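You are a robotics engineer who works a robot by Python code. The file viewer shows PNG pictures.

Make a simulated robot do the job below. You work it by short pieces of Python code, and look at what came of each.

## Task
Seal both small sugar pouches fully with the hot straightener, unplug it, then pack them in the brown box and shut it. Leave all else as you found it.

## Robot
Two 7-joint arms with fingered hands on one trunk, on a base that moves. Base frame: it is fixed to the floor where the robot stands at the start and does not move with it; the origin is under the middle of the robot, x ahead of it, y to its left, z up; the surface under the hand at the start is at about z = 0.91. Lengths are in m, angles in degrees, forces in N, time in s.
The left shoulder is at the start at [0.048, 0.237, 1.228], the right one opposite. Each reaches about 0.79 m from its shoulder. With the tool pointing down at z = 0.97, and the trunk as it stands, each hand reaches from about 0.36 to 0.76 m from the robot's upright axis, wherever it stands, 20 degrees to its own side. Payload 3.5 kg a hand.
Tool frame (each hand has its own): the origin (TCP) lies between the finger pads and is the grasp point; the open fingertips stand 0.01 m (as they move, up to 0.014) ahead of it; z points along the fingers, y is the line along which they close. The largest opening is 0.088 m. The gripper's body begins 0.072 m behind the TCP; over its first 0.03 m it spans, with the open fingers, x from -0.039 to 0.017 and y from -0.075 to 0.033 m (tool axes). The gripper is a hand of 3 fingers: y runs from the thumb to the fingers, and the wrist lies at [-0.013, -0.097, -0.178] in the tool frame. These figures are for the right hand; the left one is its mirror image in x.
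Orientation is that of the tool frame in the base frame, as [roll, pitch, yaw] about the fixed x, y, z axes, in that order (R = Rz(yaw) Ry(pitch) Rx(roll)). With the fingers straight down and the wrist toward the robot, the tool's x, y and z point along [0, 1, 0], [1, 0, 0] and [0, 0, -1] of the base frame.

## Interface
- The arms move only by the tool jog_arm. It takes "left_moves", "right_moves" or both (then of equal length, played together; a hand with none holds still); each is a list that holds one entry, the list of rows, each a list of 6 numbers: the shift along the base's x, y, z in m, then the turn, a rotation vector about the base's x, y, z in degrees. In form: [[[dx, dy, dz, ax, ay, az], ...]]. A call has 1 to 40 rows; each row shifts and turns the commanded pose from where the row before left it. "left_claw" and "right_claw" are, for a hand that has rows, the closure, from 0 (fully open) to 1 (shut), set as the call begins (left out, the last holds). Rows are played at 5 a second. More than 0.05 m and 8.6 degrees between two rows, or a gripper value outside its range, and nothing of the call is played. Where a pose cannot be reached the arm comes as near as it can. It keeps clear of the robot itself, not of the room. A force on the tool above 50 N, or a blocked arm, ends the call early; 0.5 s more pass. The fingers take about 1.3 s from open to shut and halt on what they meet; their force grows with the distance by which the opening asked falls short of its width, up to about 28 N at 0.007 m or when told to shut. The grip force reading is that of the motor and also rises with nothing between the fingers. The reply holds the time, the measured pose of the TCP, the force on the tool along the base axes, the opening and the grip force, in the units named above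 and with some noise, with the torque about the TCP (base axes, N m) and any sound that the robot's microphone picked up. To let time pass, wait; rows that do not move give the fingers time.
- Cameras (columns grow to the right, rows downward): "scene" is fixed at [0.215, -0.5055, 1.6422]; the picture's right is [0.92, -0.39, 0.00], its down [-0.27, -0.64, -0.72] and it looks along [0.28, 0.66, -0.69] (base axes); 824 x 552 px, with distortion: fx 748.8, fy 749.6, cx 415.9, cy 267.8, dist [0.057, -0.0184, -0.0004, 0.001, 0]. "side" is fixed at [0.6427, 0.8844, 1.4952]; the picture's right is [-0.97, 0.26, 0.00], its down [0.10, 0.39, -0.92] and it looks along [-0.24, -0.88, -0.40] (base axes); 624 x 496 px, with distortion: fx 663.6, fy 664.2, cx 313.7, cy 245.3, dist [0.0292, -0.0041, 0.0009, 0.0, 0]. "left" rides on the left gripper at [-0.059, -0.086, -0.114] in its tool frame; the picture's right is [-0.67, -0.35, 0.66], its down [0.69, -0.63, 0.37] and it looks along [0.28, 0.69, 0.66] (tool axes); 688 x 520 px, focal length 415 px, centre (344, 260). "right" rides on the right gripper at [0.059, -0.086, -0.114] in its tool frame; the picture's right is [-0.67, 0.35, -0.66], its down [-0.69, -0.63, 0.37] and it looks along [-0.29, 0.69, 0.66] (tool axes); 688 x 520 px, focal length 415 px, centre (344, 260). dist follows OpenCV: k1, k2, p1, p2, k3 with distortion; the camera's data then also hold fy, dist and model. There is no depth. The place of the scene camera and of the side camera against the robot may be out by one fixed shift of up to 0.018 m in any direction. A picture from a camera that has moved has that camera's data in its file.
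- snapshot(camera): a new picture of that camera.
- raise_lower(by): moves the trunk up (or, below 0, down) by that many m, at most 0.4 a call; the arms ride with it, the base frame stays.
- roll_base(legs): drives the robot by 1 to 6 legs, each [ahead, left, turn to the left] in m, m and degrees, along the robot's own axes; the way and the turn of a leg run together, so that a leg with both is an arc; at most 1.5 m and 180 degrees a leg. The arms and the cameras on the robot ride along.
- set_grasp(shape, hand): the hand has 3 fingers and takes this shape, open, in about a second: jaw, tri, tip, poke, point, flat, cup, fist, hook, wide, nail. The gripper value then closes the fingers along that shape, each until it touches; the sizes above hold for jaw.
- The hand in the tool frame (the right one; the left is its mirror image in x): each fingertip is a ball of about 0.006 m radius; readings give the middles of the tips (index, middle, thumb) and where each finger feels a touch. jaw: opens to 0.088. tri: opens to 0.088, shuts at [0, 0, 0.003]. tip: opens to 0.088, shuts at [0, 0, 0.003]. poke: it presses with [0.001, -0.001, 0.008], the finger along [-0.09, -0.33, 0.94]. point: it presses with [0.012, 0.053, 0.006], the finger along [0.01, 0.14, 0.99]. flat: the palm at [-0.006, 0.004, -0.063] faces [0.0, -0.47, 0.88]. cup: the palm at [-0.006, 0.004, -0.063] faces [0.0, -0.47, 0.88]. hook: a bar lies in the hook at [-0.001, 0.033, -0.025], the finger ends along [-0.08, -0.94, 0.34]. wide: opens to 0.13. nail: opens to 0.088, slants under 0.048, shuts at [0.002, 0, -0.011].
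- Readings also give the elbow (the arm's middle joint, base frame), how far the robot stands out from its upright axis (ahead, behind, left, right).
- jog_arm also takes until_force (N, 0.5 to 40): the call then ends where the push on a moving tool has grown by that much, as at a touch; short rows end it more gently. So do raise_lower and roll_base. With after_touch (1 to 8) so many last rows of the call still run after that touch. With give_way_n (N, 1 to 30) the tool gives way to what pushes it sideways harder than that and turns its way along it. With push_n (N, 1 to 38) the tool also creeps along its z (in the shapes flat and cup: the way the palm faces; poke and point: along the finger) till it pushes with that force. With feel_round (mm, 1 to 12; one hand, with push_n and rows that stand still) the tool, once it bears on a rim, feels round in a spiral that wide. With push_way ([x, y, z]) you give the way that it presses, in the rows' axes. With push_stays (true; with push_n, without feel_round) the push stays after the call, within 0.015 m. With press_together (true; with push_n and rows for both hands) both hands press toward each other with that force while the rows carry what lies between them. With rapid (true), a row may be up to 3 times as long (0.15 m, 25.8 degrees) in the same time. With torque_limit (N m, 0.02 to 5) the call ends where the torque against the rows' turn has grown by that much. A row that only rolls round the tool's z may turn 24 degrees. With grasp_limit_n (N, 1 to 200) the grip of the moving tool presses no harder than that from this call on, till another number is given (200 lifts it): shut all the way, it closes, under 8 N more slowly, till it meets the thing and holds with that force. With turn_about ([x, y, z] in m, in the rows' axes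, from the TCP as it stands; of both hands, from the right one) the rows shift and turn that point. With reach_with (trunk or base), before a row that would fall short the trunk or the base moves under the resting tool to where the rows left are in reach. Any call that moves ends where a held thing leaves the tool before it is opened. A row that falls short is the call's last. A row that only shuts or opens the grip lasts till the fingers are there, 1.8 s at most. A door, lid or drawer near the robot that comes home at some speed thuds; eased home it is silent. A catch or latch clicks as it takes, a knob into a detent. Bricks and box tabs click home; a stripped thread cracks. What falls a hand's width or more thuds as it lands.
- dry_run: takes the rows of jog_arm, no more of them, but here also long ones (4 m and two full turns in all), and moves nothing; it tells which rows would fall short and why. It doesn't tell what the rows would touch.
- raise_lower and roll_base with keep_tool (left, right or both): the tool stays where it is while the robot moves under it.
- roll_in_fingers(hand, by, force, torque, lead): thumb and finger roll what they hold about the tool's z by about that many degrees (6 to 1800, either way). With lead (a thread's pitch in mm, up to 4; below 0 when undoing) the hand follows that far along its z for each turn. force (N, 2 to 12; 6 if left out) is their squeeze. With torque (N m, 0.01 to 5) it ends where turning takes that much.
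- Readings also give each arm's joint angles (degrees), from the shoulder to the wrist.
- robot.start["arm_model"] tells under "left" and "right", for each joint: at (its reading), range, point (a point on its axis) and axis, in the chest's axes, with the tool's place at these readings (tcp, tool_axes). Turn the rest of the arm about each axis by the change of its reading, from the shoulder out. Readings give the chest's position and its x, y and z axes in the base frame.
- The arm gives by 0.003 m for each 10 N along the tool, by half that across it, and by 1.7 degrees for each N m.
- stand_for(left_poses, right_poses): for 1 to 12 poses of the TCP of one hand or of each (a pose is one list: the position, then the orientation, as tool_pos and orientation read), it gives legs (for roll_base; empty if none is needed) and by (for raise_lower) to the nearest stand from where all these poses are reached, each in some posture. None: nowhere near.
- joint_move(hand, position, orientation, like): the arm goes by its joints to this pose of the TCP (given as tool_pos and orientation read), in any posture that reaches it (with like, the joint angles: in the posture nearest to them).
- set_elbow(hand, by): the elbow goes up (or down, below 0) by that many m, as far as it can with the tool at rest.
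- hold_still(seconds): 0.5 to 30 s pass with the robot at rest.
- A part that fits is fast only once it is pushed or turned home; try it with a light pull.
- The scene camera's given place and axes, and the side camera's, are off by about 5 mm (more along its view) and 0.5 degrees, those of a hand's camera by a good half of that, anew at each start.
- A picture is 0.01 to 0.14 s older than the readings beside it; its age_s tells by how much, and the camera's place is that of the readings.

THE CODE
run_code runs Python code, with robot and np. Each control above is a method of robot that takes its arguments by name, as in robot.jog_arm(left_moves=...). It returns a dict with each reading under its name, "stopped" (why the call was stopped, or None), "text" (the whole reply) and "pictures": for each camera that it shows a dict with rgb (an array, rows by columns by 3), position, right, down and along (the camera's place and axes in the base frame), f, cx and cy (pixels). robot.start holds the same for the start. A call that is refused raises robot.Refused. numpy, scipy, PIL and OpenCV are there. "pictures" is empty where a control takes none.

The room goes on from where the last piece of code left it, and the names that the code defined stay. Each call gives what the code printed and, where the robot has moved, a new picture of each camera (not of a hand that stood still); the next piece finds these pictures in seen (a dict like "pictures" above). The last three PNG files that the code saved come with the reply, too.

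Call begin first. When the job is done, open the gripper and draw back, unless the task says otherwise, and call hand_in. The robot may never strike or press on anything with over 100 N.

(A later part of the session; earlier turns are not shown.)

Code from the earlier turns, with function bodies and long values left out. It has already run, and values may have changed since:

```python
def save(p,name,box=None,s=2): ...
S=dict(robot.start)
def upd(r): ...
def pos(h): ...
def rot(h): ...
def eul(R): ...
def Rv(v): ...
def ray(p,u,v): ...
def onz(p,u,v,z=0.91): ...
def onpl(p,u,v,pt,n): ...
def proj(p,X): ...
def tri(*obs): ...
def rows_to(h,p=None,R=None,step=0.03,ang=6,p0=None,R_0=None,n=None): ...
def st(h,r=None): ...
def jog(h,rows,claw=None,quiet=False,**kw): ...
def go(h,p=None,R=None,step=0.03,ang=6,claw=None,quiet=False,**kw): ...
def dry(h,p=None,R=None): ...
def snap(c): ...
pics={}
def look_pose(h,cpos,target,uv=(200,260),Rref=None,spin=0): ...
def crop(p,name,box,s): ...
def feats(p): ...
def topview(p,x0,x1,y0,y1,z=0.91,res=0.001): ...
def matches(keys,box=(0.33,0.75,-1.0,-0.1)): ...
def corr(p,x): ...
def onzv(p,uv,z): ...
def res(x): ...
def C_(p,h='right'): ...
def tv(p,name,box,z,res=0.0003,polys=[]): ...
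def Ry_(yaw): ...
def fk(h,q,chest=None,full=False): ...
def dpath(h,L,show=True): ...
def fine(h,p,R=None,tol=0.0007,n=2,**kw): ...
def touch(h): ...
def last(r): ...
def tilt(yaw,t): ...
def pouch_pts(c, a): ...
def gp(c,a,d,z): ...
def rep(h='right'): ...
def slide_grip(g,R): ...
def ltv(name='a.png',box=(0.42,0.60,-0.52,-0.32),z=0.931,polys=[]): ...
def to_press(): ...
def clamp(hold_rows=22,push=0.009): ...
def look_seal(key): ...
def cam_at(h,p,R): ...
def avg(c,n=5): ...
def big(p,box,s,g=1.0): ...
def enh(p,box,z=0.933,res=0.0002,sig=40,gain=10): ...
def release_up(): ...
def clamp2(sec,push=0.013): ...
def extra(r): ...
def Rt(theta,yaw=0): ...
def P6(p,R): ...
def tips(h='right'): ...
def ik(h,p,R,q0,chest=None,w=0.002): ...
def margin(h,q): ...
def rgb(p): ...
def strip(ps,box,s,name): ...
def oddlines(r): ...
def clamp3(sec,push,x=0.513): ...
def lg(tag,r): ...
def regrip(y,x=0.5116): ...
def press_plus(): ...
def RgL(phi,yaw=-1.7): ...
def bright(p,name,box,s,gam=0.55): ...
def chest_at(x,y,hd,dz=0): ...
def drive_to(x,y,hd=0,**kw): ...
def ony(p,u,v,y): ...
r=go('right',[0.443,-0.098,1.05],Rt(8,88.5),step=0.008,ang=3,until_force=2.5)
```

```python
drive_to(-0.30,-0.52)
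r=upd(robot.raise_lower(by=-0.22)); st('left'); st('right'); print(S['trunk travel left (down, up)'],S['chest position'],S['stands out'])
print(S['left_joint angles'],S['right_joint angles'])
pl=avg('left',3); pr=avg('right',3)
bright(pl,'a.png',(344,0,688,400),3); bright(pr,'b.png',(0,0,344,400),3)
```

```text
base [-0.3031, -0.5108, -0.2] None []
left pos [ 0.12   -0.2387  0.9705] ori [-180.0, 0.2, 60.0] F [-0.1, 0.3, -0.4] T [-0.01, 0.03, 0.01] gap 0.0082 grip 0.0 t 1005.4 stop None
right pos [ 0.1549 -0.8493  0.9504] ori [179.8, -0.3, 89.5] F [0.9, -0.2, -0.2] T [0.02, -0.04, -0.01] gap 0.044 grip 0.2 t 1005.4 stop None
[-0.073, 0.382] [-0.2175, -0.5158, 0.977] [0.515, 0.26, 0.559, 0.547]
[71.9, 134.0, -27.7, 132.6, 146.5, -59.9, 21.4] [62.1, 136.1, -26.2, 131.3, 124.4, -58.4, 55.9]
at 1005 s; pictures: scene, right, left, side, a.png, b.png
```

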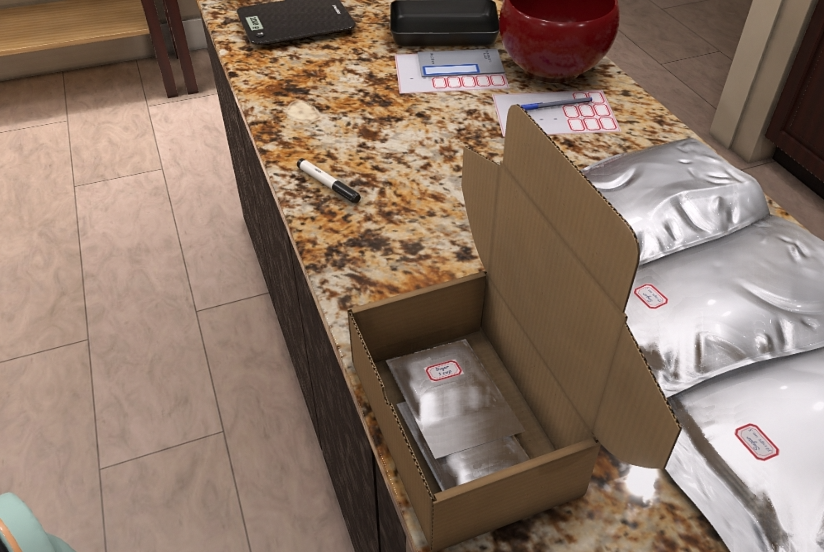

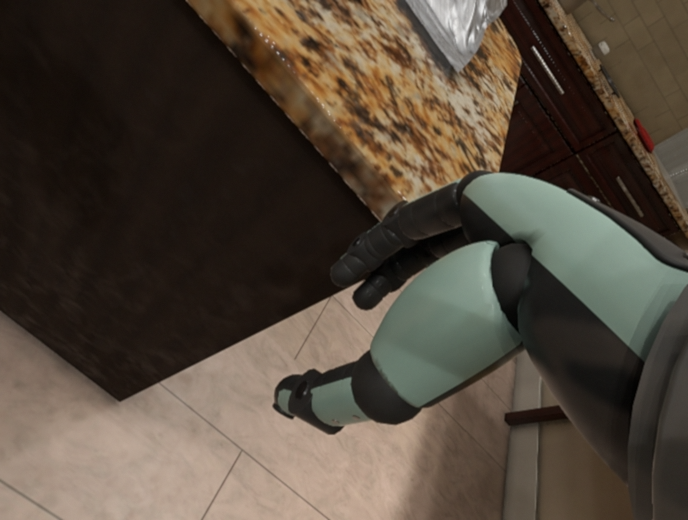

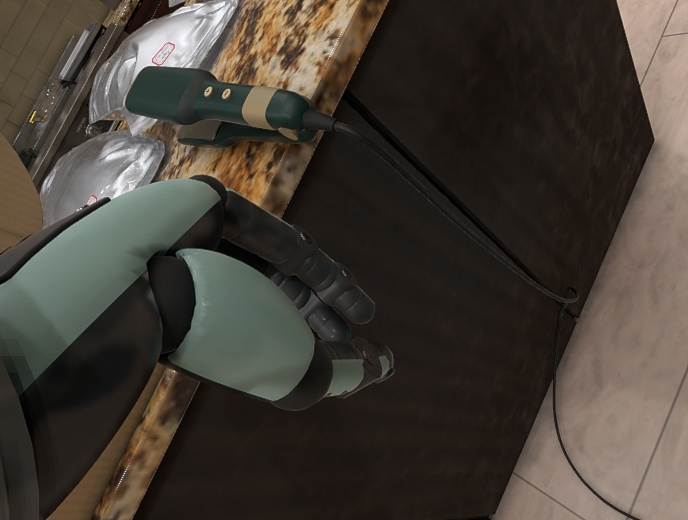

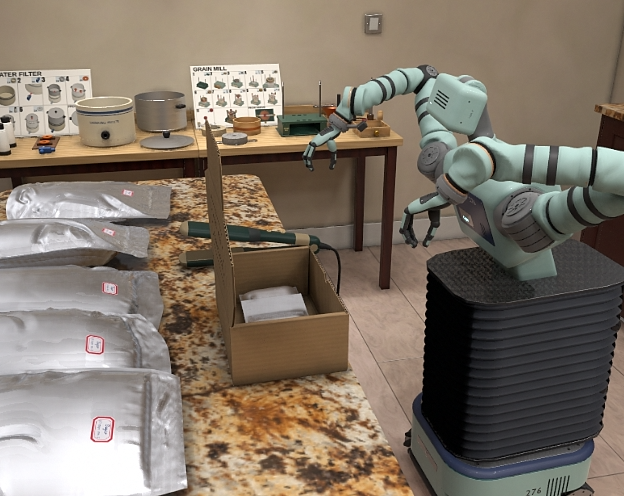

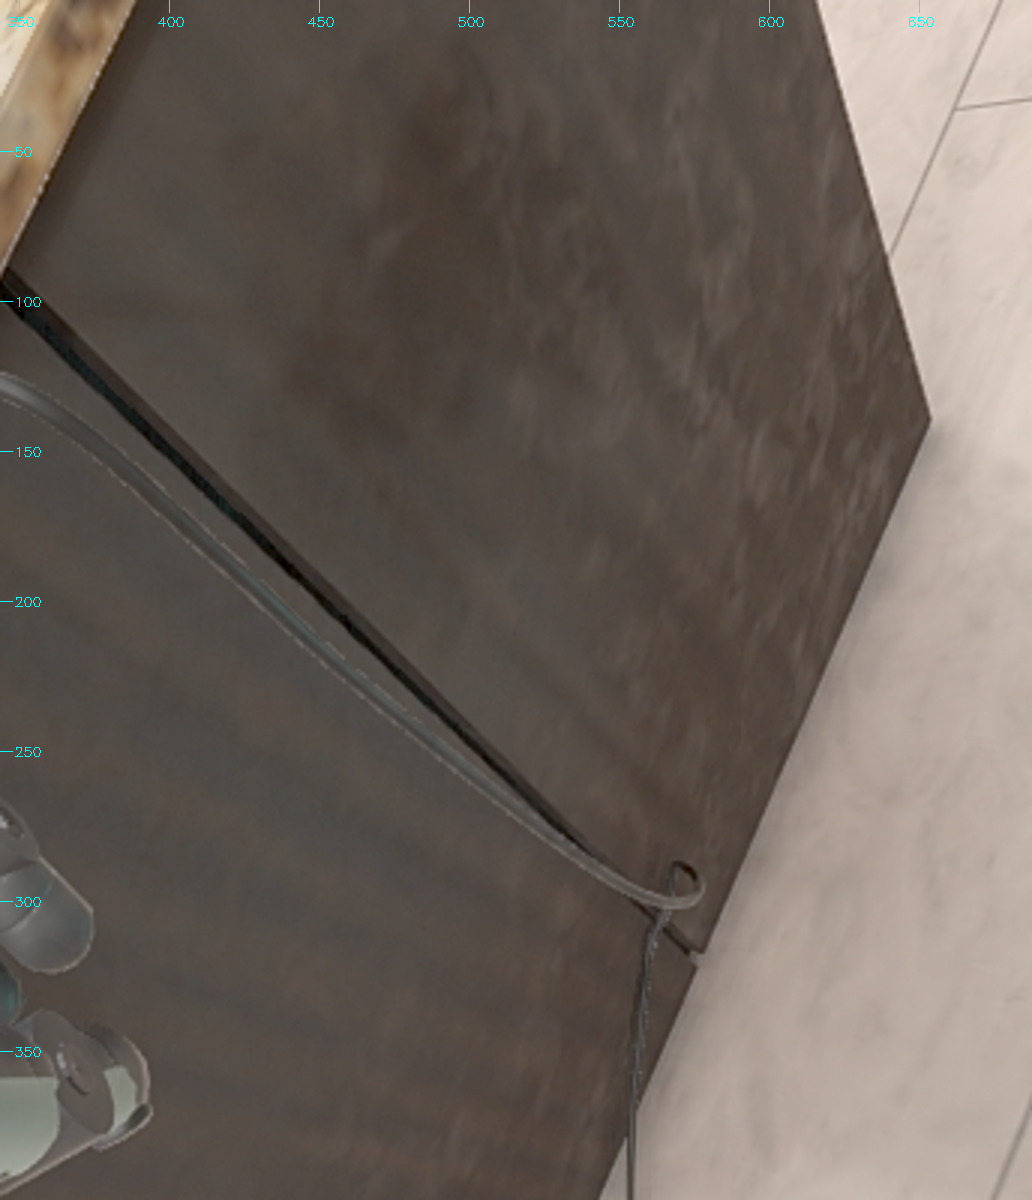

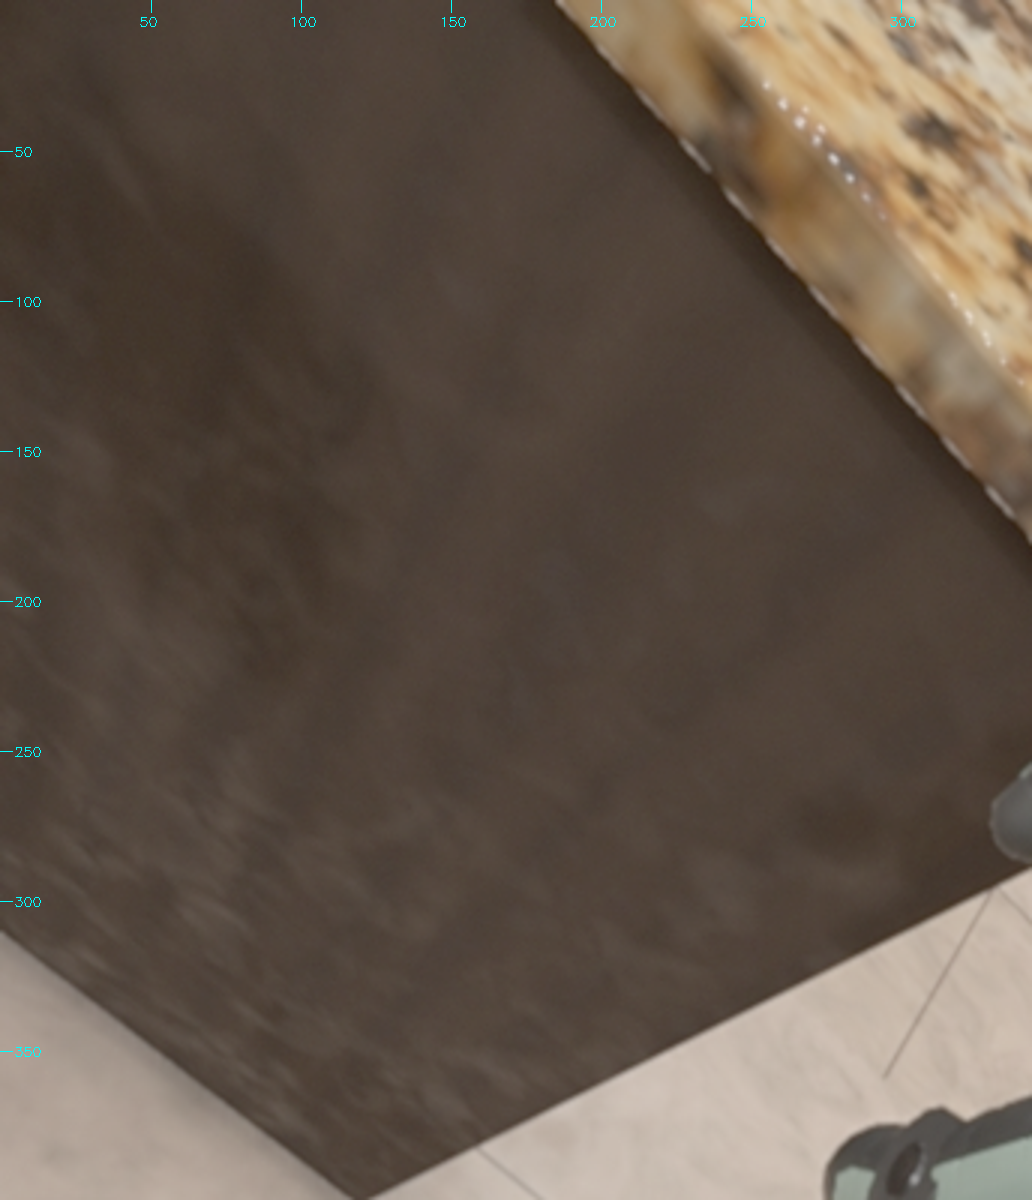

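```python
def curve3(pa,A,pb,B):
    B=np.array(B,float); t=np.linspace(0,len(B)-1,200); Bd=np.c_[np.interp(t,range(len(B)),B[:,0]),np.interp(t,range(len(B)),B[:,1])]
    Rb=[ray(pb,*b) for b in Bd]; out=[]
    for a_ in A:
        o,d=ray(pa,*a_); best=None
        for (o2,d2),b in zip(Rb,Bd):
            n=np.cross(d,d2); dist=abs((o2-o)@n)/np.linalg.norm(n)
            if best is None or dist<best[0]: best=(dist,b)
        X,e=tri((pa,*a_),(pb,*best[1])); out.append(X); print(a_,np.round(X,3),round(best[0],4))
    return np.array(out)
pics['cordL']=pl
CO=curve3(pl,[(410,180),(440,207),(470,233),(500,257),(530,279),(545,290),(560,299)],C_(pics['floor2']),[(289,0),(280,25),(271,55),(262,85),(255,110),(250,135),(248.5,155),(250,172),(255,186),(262,194),(271,197)])
for z in (0.40,0.45,0.5):
    r=dpath('left',[([0.14,-0.30,0.75],RgL(55,0)),([0.17,-0.37,z+0.06],RgL(40,0)),([0.25,-0.38,z],RgL(40,0))])
```

```text
(410, 180) [ 0.251 -0.376  0.797] 0.0679
(440, 207) [ 0.257 -0.37   0.764] 0.0311
(470, 233) [ 0.253 -0.365  0.733] 0.0002
(500, 257) [ 0.256 -0.369  0.654] 0.0006
(530, 279) [ 0.259 -0.376  0.558] 0.0004
(545, 290) [ 0.264 -0.382  0.49 ] 0.0002
(560, 299) [ 0.271 -0.393  0.407] 0.0001
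8 left hand would fall short: row 3, 4, 5, 6, 7, 8 (row 3: joint 4 at its end (1 is at the shoulder); short by 0.042 m and 13.0 degrees; another posture of the arm reaches the last pose; with reach_with the robot looks for a place from which the rows are in reach)
8 left hand would fall short: row 3, 4, 5, 6, 7, 8 (row 3: joint 4 at its end (1 is at the shoulder); short by 0.042 m and 13.0 degrees; another posture of the arm reaches the last pose; with reach_with the robot looks for a place from which the rows are in reach)
8 left hand would fall short: row 3, 4, 5, 7, 8 (row 3: joint 4 at its end (1 is at the shoulder); short by 0.042 m and 13.0 degrees; another posture of the arm reaches the last pose; with reach_with the robot looks for a place from which the rows are in reach)
at 1005 s; pictures: scene, side
```

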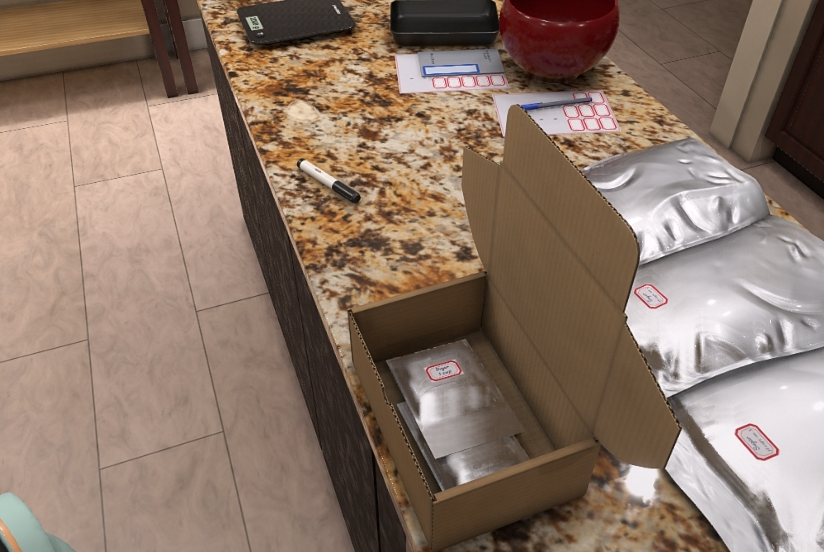

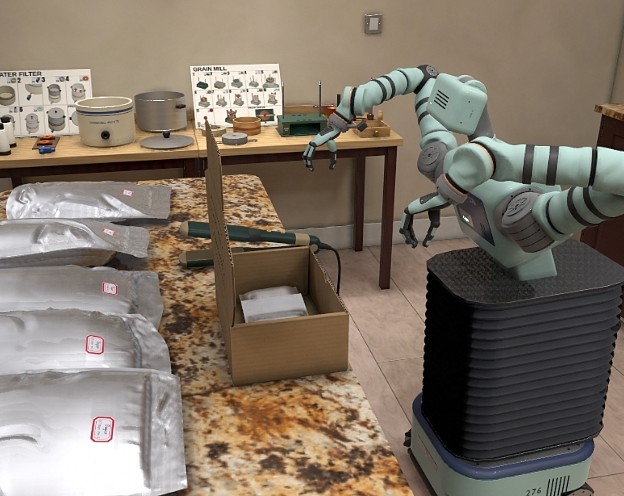

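```python
def ikpath(h,L,q=None,ch=None):
    q=S[h+'_joint angles'] if q is None else q
    for P_,R_ in L:
        q,e1,e2=ik(h,P_,R_,q,ch); pts=fk(h,q,ch,full=True)[2]
        print('  ',np.round(q),round(e1,3),round(e2,1),round(margin(h,q)),np.round(pts[3],2),np.round(pts[5],2))
    return q
LC=[([0.22,-0.24,0.90],RgL(75,20)),([0.25,-0.25,0.72],RgL(55,5)),([0.24,-0.28,0.55],RgL(45,0)),([0.21,-0.385,0.49],RgL(38,0)),([0.267,-0.387,0.45],RgL(38,0))]
r=dpath('left',LC); ikpath('left',LC)
```

```text
9 every row is in reach
   [ 69. 101. -32. 118. 133. -67. -18.] 0.0 0.0 26 [-0.08  0.    1.04] [ 0.16 -0.16  1.08]
   [ 43.  87. -35. 119.  94. -33. -49.] 0.0 0.0 25 [-0.07  0.01  0.94] [ 0.15 -0.16  0.87]
   [ 33.  64. -45. 102.  75. -13. -75.] 0.0 0.0 42 [-0.08 -0.03  0.81] [ 0.12 -0.18  0.68]
   [ 21.  34. -34.  96.  47. -20. -77.] 0.0 0.0 48 [-0.14 -0.13  0.7 ] [ 0.08 -0.29  0.61]
   [ 38.  37. -51.  76.  51.  -3. -76.] 0.0 0.0 60 [-0.06 -0.14  0.72] [ 0.13 -0.29  0.57]
at 1005 s; pictures: scene, side
```

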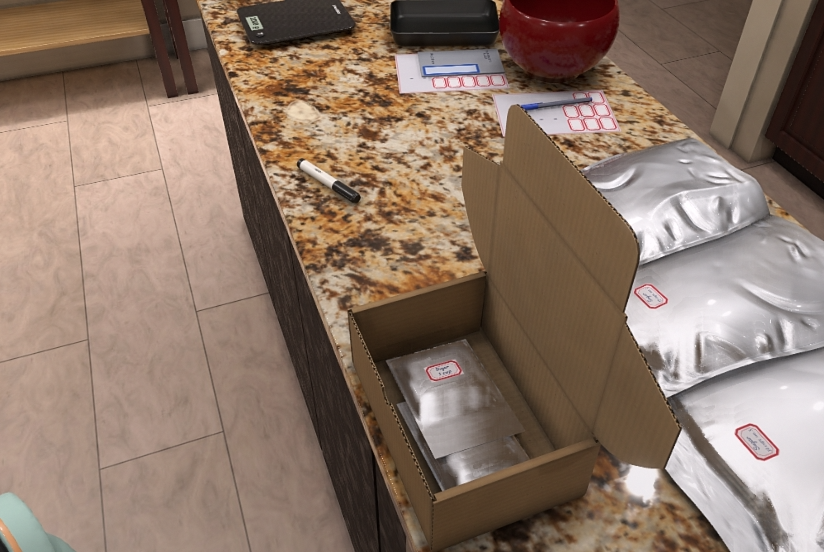

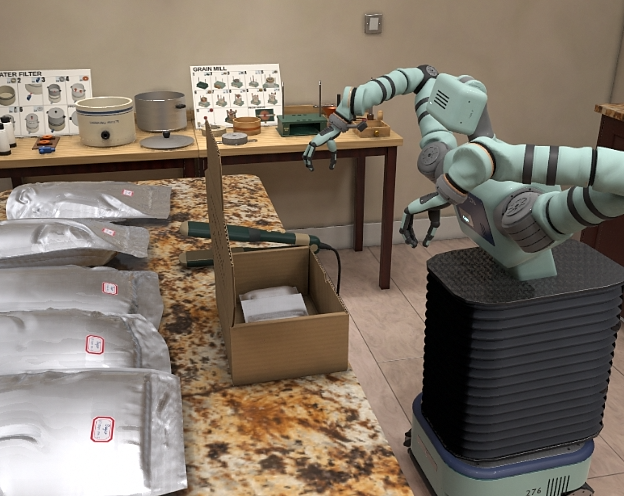

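```python
jog('left',[[0]*6]*2,claw=0.45,grasp_limit_n=200,quiet=True)
for P_,R_ in LC[:3]: go('left',P_,R_,quiet=True)
go('left',[0.25,-0.32,0.46],RgL(30,-15)); pics['c1']=avg('left',3); print(S['left_joint angles'])
go('left',[0.20,-0.33,0.47],RgL(30,-15),quiet=True)
go('left',[0.195,-0.385,0.47],RgL(30,-15)); pics['c2']=avg('left',3); print(S['left_joint angles'])
bright(pics['c1'],'a.png',(0,0,688,520),2); bright(pics['c2'],'b.png',(0,0,688,520),2)
```

```text
left pos [ 0.251  -0.3191  0.4638] ori [-179.6, -60.3, -15.9] F [-0.6, 0.2, -0.6] T [0.04, 0.0, -0.01] gap 0.0467 grip 0.0 t 1014.0 stop None
[57.5, 54.5, -91.2, 74.2, 41.7, 36.1, -71.9]
left pos [ 0.1914 -0.3854  0.4699] ori [179.7, -60.0, -14.4] F [1.0, 0.7, -0.5] T [0.01, 0.0, -0.01] gap 0.0467 grip 0.0 t 1015.9 stop None
[44.5, 52.2, -76.6, 88.9, 58.5, 20.6, -93.4]
at 1016 s; pictures: scene, left, side, a.png, b.png
```

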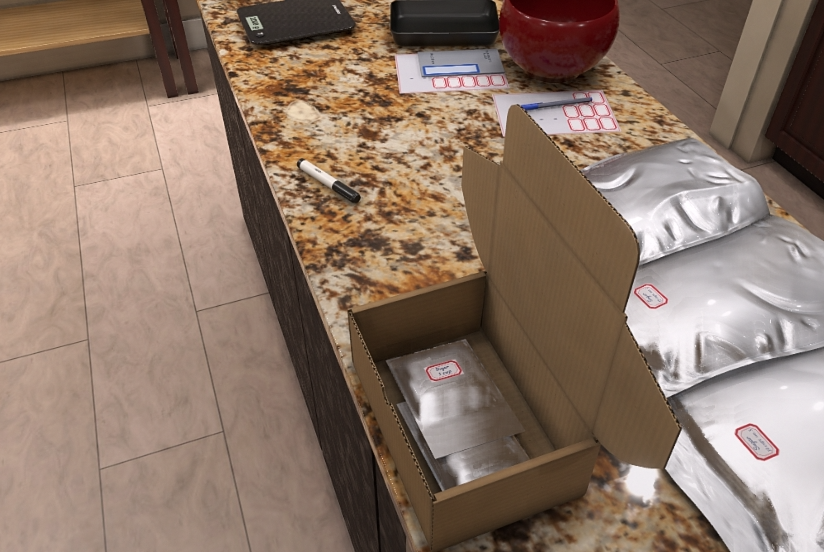

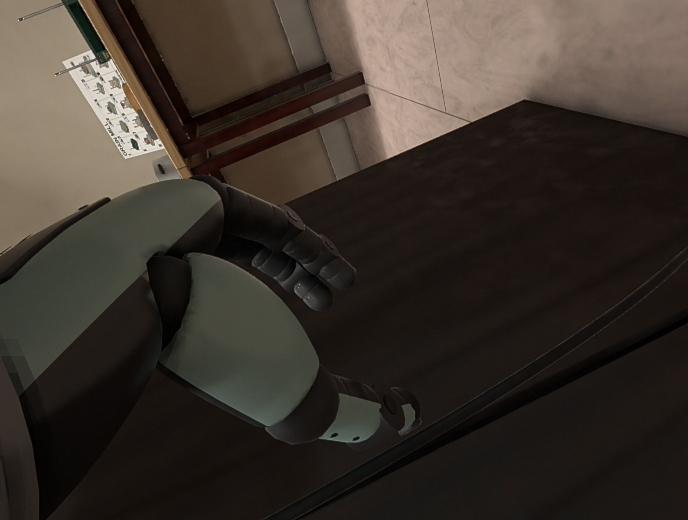

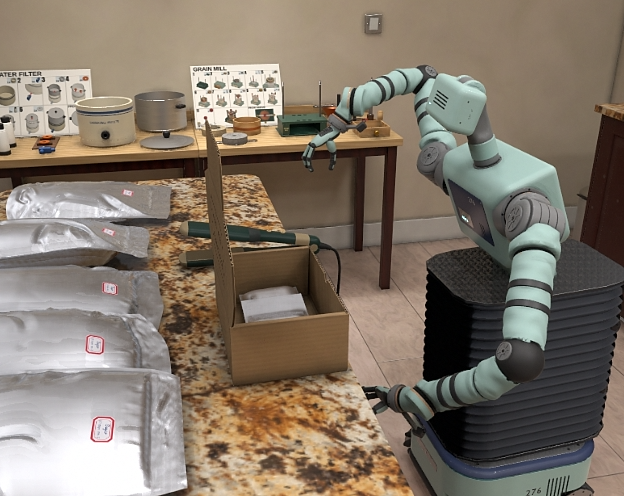

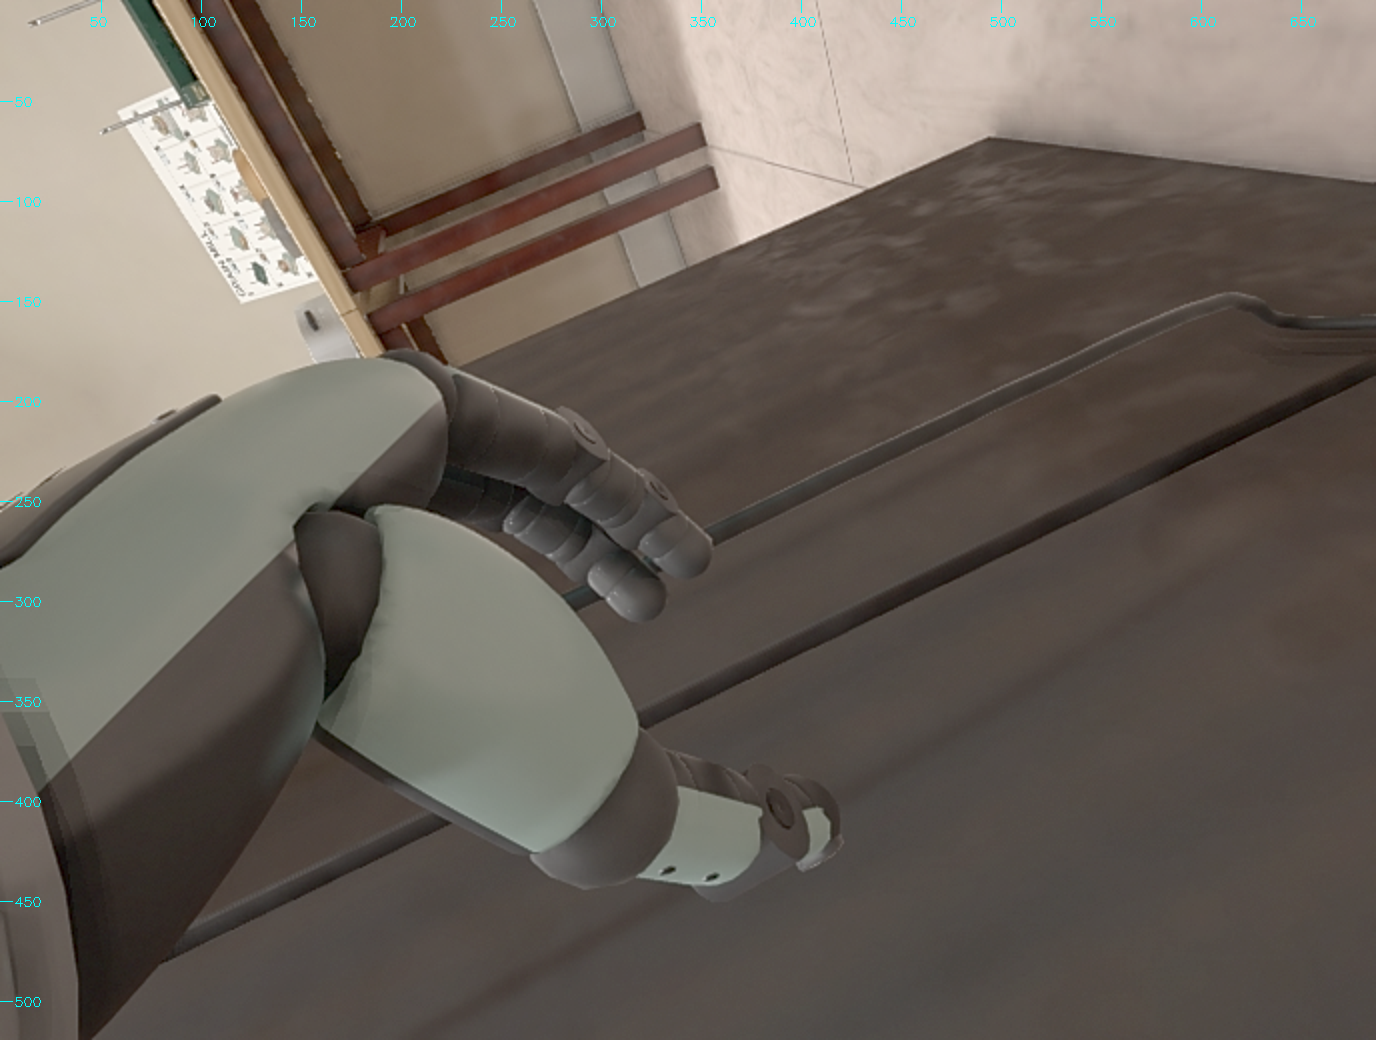

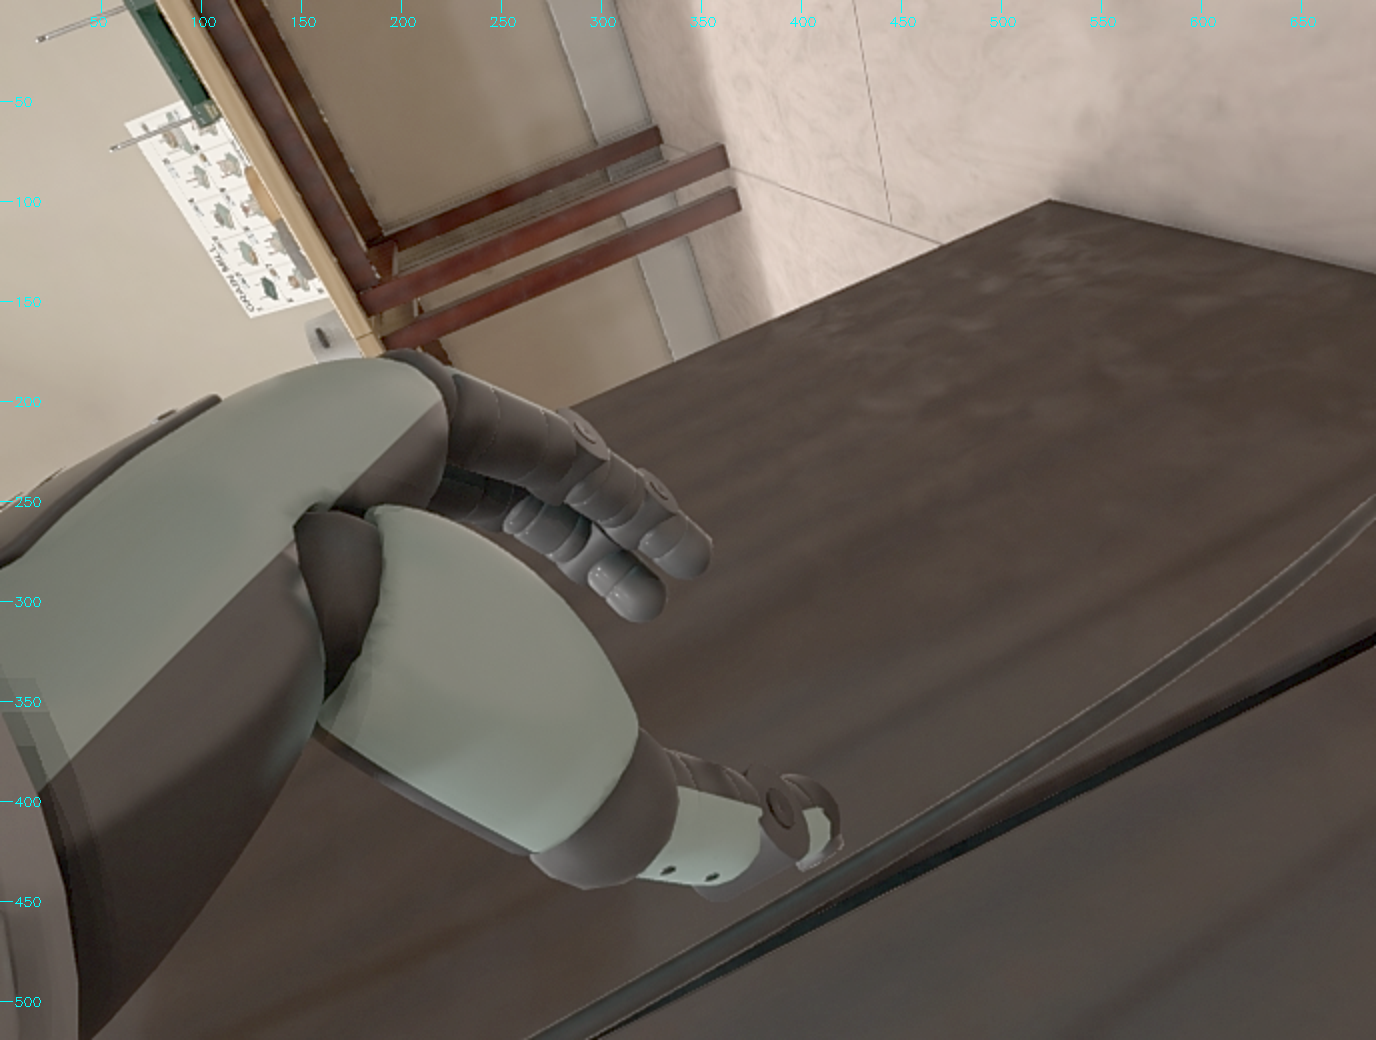

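```python
CO=curve3(pics['c1'],[(290,299.5),(360,264),(390,250),(430,231.5),(470,213),(500,199)],pics['c2'],[(280,518),(350,477),(420,436),(480,400),(540,362),(600,322),(650,285),(686,255)])
```

```text
(290, 299.5) [ 0.266 -0.388  0.487] 0.0
(360, 264) [ 0.267 -0.392  0.446] 0.0
(390, 250) [ 0.269 -0.394  0.427] 0.0002
(430, 231.5) [ 0.272 -0.4    0.401] 0.0001
(470, 213) [ 0.276 -0.406  0.372] 0.0004
(500, 199) [ 0.279 -0.411  0.348] 0.0004
at 1016 s; pictures: none, as the robot has not moved
```

```python
Rc=RgL(28,-12); PC=np.array([0.267,-0.392,0.446])+Rc[:,2]*0.001
go('left',PC-Rc[:,2]*0.04,Rc,step=0.015,quiet=True); fine('left',PC-Rc[:,2]*0.04,Rc,n=1)
go('left',PC,Rc,step=0.008); fine('left',PC,Rc)
p0=avg('left',3)
r=jog('left',[[0]*6]*6,claw=1.0,grasp_limit_n=14); print(S['left_touch'],S['left_fingertips'])
p1=avg('left',3)
def bstrip(ps,box,s,name,gam=0.55): strip([255*(rgb(p)/255.)**gam for p in ps],box,s,name)
bstrip([p0,p1],(230,220,500,440),3,'a.png')
```

```text
left pos [ 0.2326 -0.3843  0.4652] ori [179.2, -62.2, -11.6] F [-0.4, -0.4, 0.1] T [0.03, -0.02, 0.01] gap 0.0467 grip 0.1 t 1017.4 stop None
left pos [ 0.2702 -0.3923  0.4458] ori [-179.6, -61.9, -12.2] F [-0.9, 0.1, -0.5] T [-0.05, -0.02, 0.01] gap 0.0467 grip 0.0 t 1019.5 stop None
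left pos [ 0.2673 -0.3928  0.4452] ori [179.6, -62.1, -11.7] F [0.0, 0.5, 0.2] T [0.02, -0.01, -0.03] gap 0.0467 grip 0.0 t 1020.7 stop None
left pos [ 0.2672 -0.3927  0.4457] ori [179.9, -62.1, -12.0] F [0.4, 0.9, 2.8] T [0.03, 0.0, 0.0] gap 0.0 grip 13.9 t 1023.7 stop None
[[0.0002, 0.0109, 0.0037], None, [0.0013, -0.0133, 0.0015]] [[-0.0045, 0.0071, 0.0042], [0.0076, 0.0023, 0.0034], [-0.0008, -0.0072, 0.0039]]
at 1024 s; pictures: scene, left, side, a.png
```

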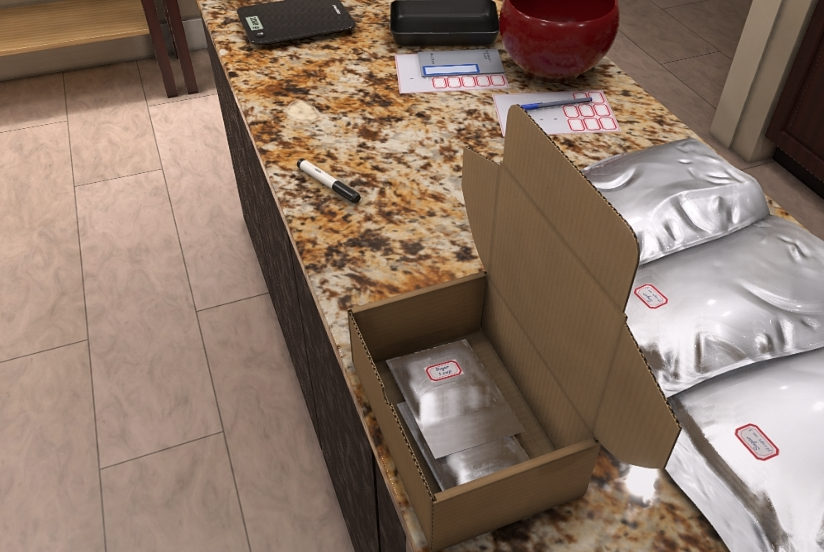

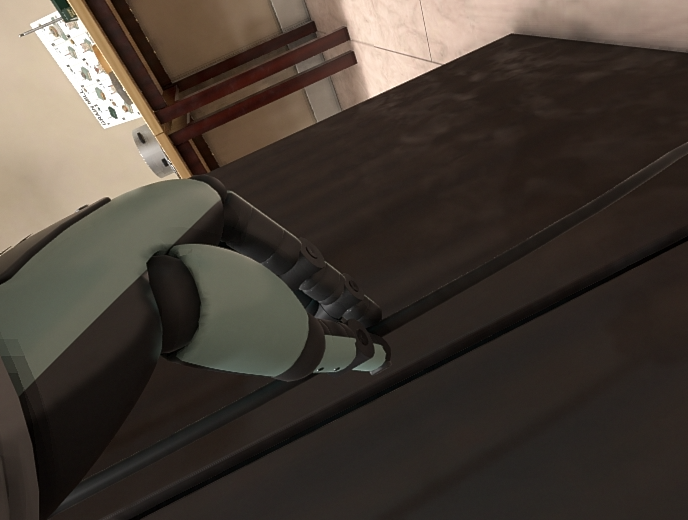

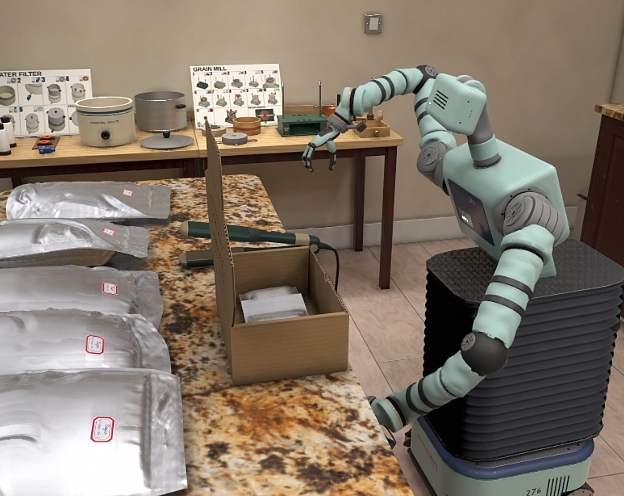

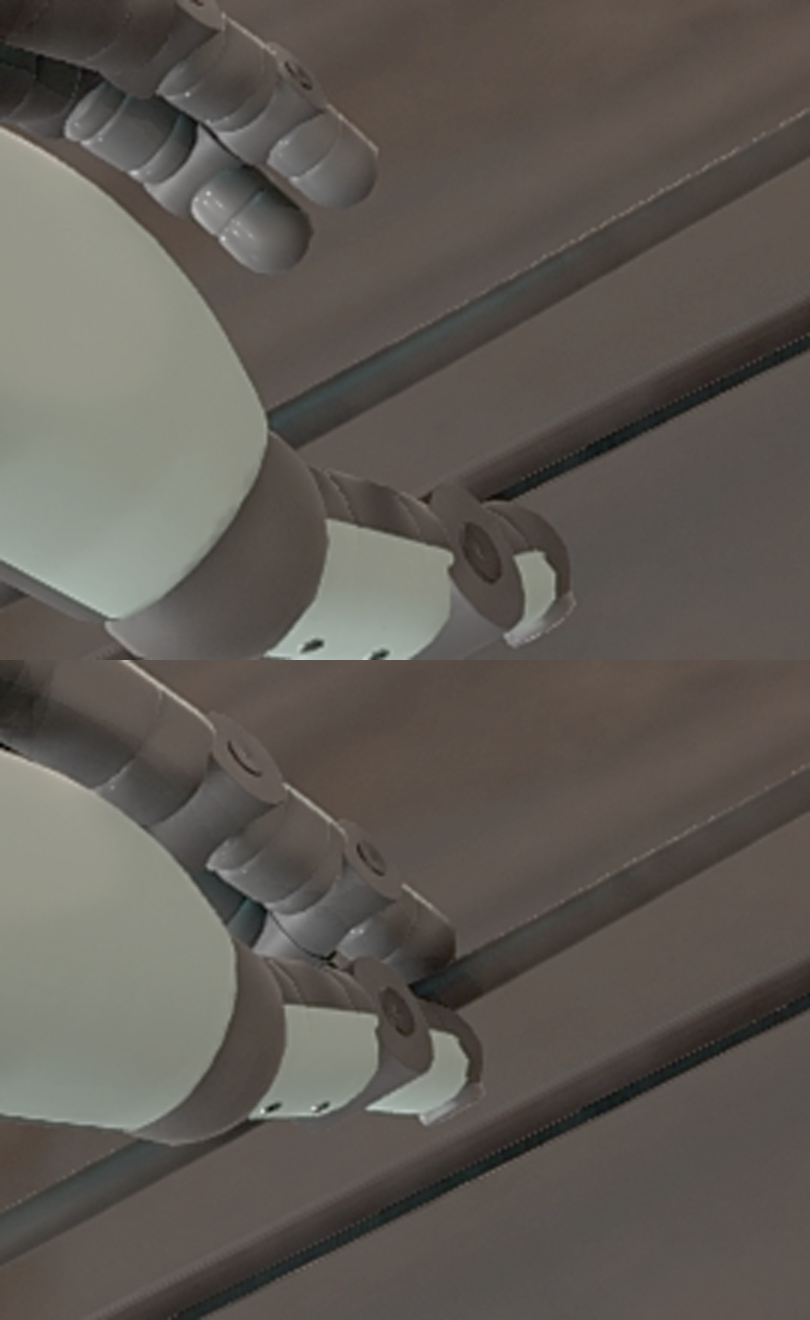

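```python
print([l for l in r['text'].split('\n') if l.startswith('left_')])
r=jog('left',[[-0.003,-0.002,0.005,0,0,0]]*8+[[0]*6]*3,until_force=6)
print([l for l in r['text'].split('\n') if l.startswith(('left_touch','left_mean','left_finger'))],oddlines(r))
p1=avg('left',3); bright(p1,'a.png',(0,0,688,520),2)
```

```text
['left_tool_pos: [0.2672, -0.3927, 0.4457]', 'left_orientation: [179.9, -62.1, -12.0]', 'left_wrist_force: [0.4, 0.9, 2.8]', 'left_mean force: [-0.08, 0.09, 0.77]', 'left_torque: [0.03, 0.0, 0.0]', 'left_finger_gap: 0.0', 'left_grip_force: 13.9', 'left_shape: jaw', 'left_fingertips: [[-0.0045, 0.0071, 0.0042], [0.0076, 0.0023, 0.0034], [-0.0008, -0.0072, 0.0039]]', 'left_joint angles: [54.7, 42.3, -83.8, 67.9, 50.1, 29.2, -80.4]', 'left_elbow: [0.0077, -0.1362, 0.7641]']
left pos [ 0.2423 -0.4091  0.4851] ori [179.7, -62.1, -11.8] F [0.1, -0.6, -1.2] T [0.0, -0.04, 0.0] gap 0.0 grip 14.5 t 1026.5 stop None
['left_mean force: [-0.18, 0.03, -0.84]', 'left_finger_gap: 0.0', 'left_fingertips: [[-0.0045, 0.0071, 0.0042], [0.0076, 0.0023, 0.0034], [-0.0008, -0.0072, 0.0039]]'] []
at 1027 s; pictures: scene, left, side, a.png
```

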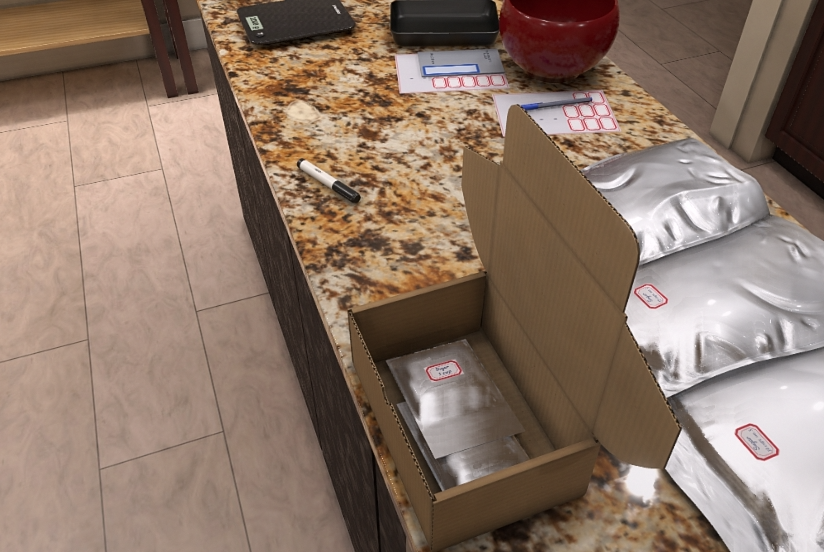

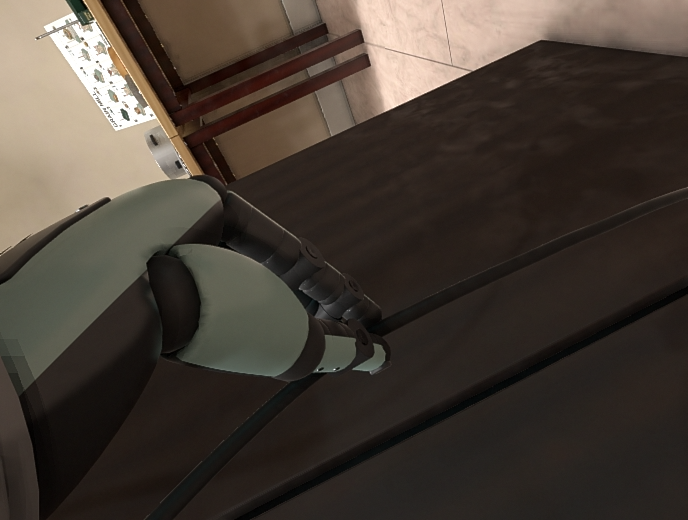

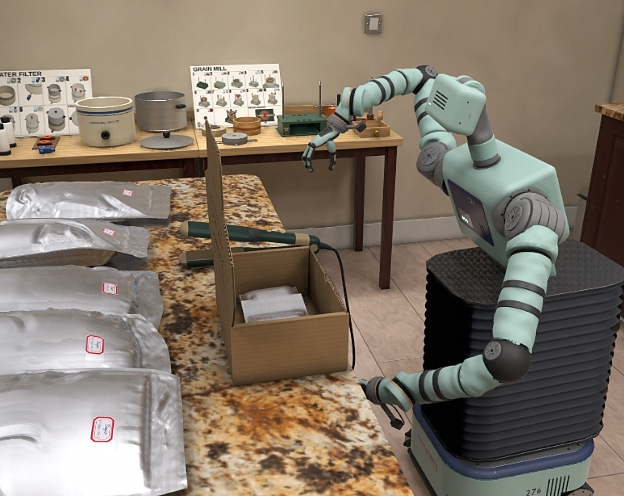

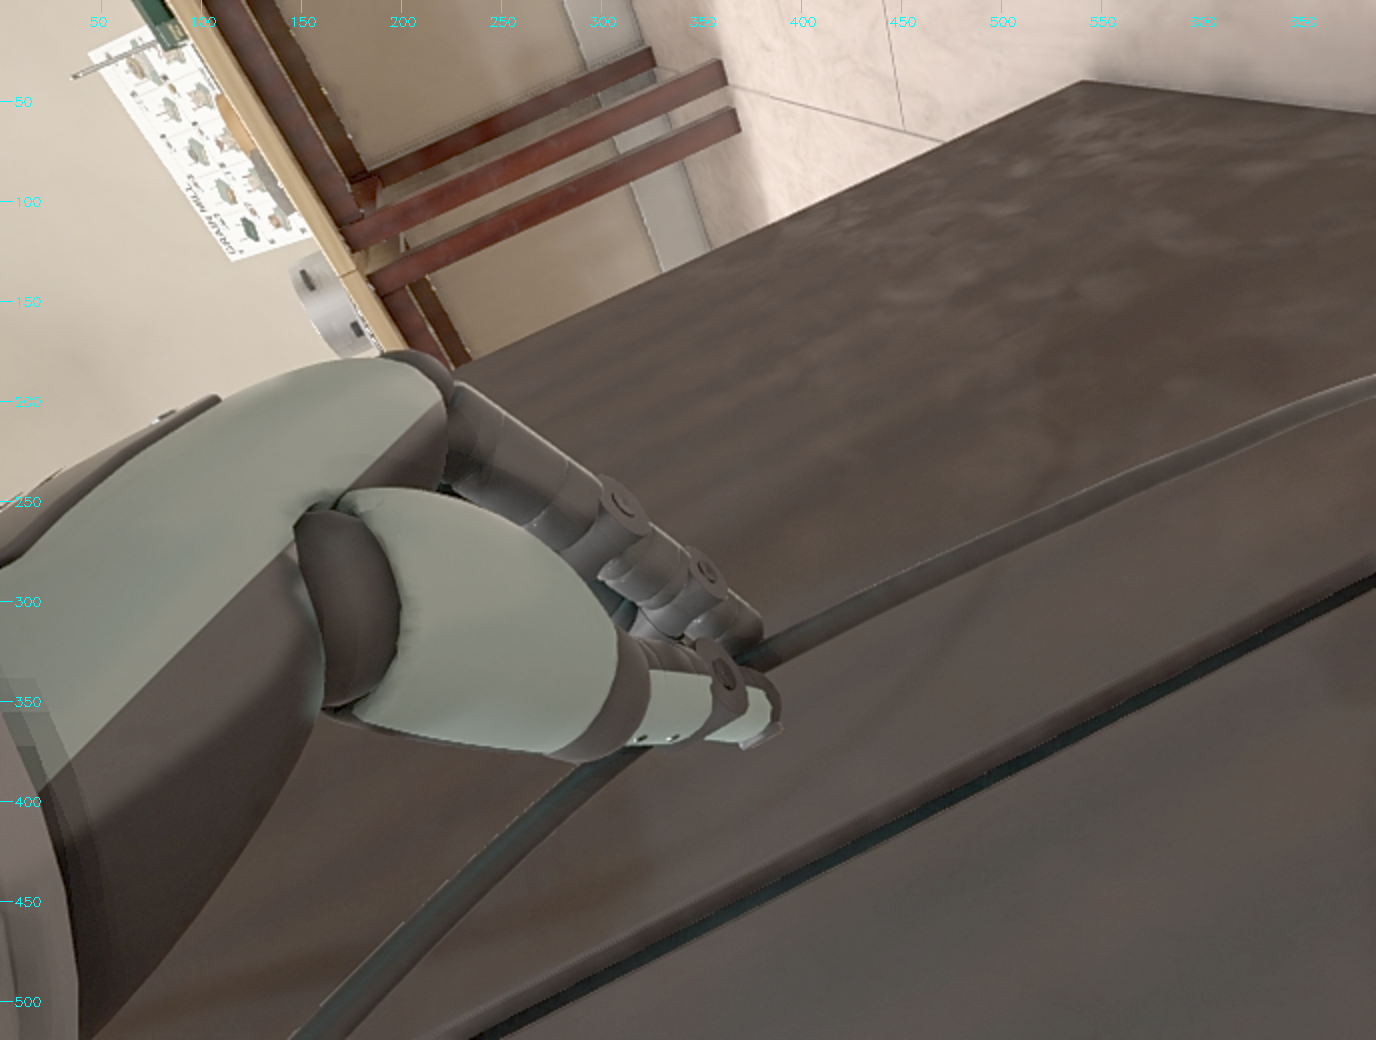

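```python
r=dpath('left',[([0.24,-0.53,0.66],RgL(42,10)),([0.25,-0.56,0.82],RgL(55,25))])
if r['text'].startswith('every'):
    r=go('left',[0.24,-0.53,0.66],RgL(42,10),step=0.01,ang=3); print(S['left_joint angles'])
    r=upd(robot.raise_lower(by=0.15)); st('left'); st('right')
    r=upd(robot.hold_still(seconds=1)); print(S['left_wrist_force'])
```

```text
4 every row is in reach
left pos [ 0.2402 -0.5322  0.6598] ori [179.9, -48.3, 10.2] F [-0.4, -0.4, -1.8] T [-0.02, 0.0, 0.01] gap 0.0 grip 14.0 t 1031.4 stop None
[33.0, 5.2, -29.6, 114.8, 22.8, -74.6, -33.0]
left pos [ 0.2413 -0.5311  0.8091] ori [-179.5, -48.1, 9.6] F [-0.2, 0.8, -0.7] T [-0.05, -0.02, 0.04] gap 0.0 grip 13.7 t 1033.9 stop None
right pos [ 0.1578 -0.8515  1.097 ] ori [-179.9, 0.0, 89.5] F [-0.2, 0.6, -0.4] T [0.02, 0.02, 0.02] gap 0.044 grip 0.0 t 1033.9 stop None
[0.4, 0.0, -0.7]
at 1035 s; pictures: scene, right, left, side
```

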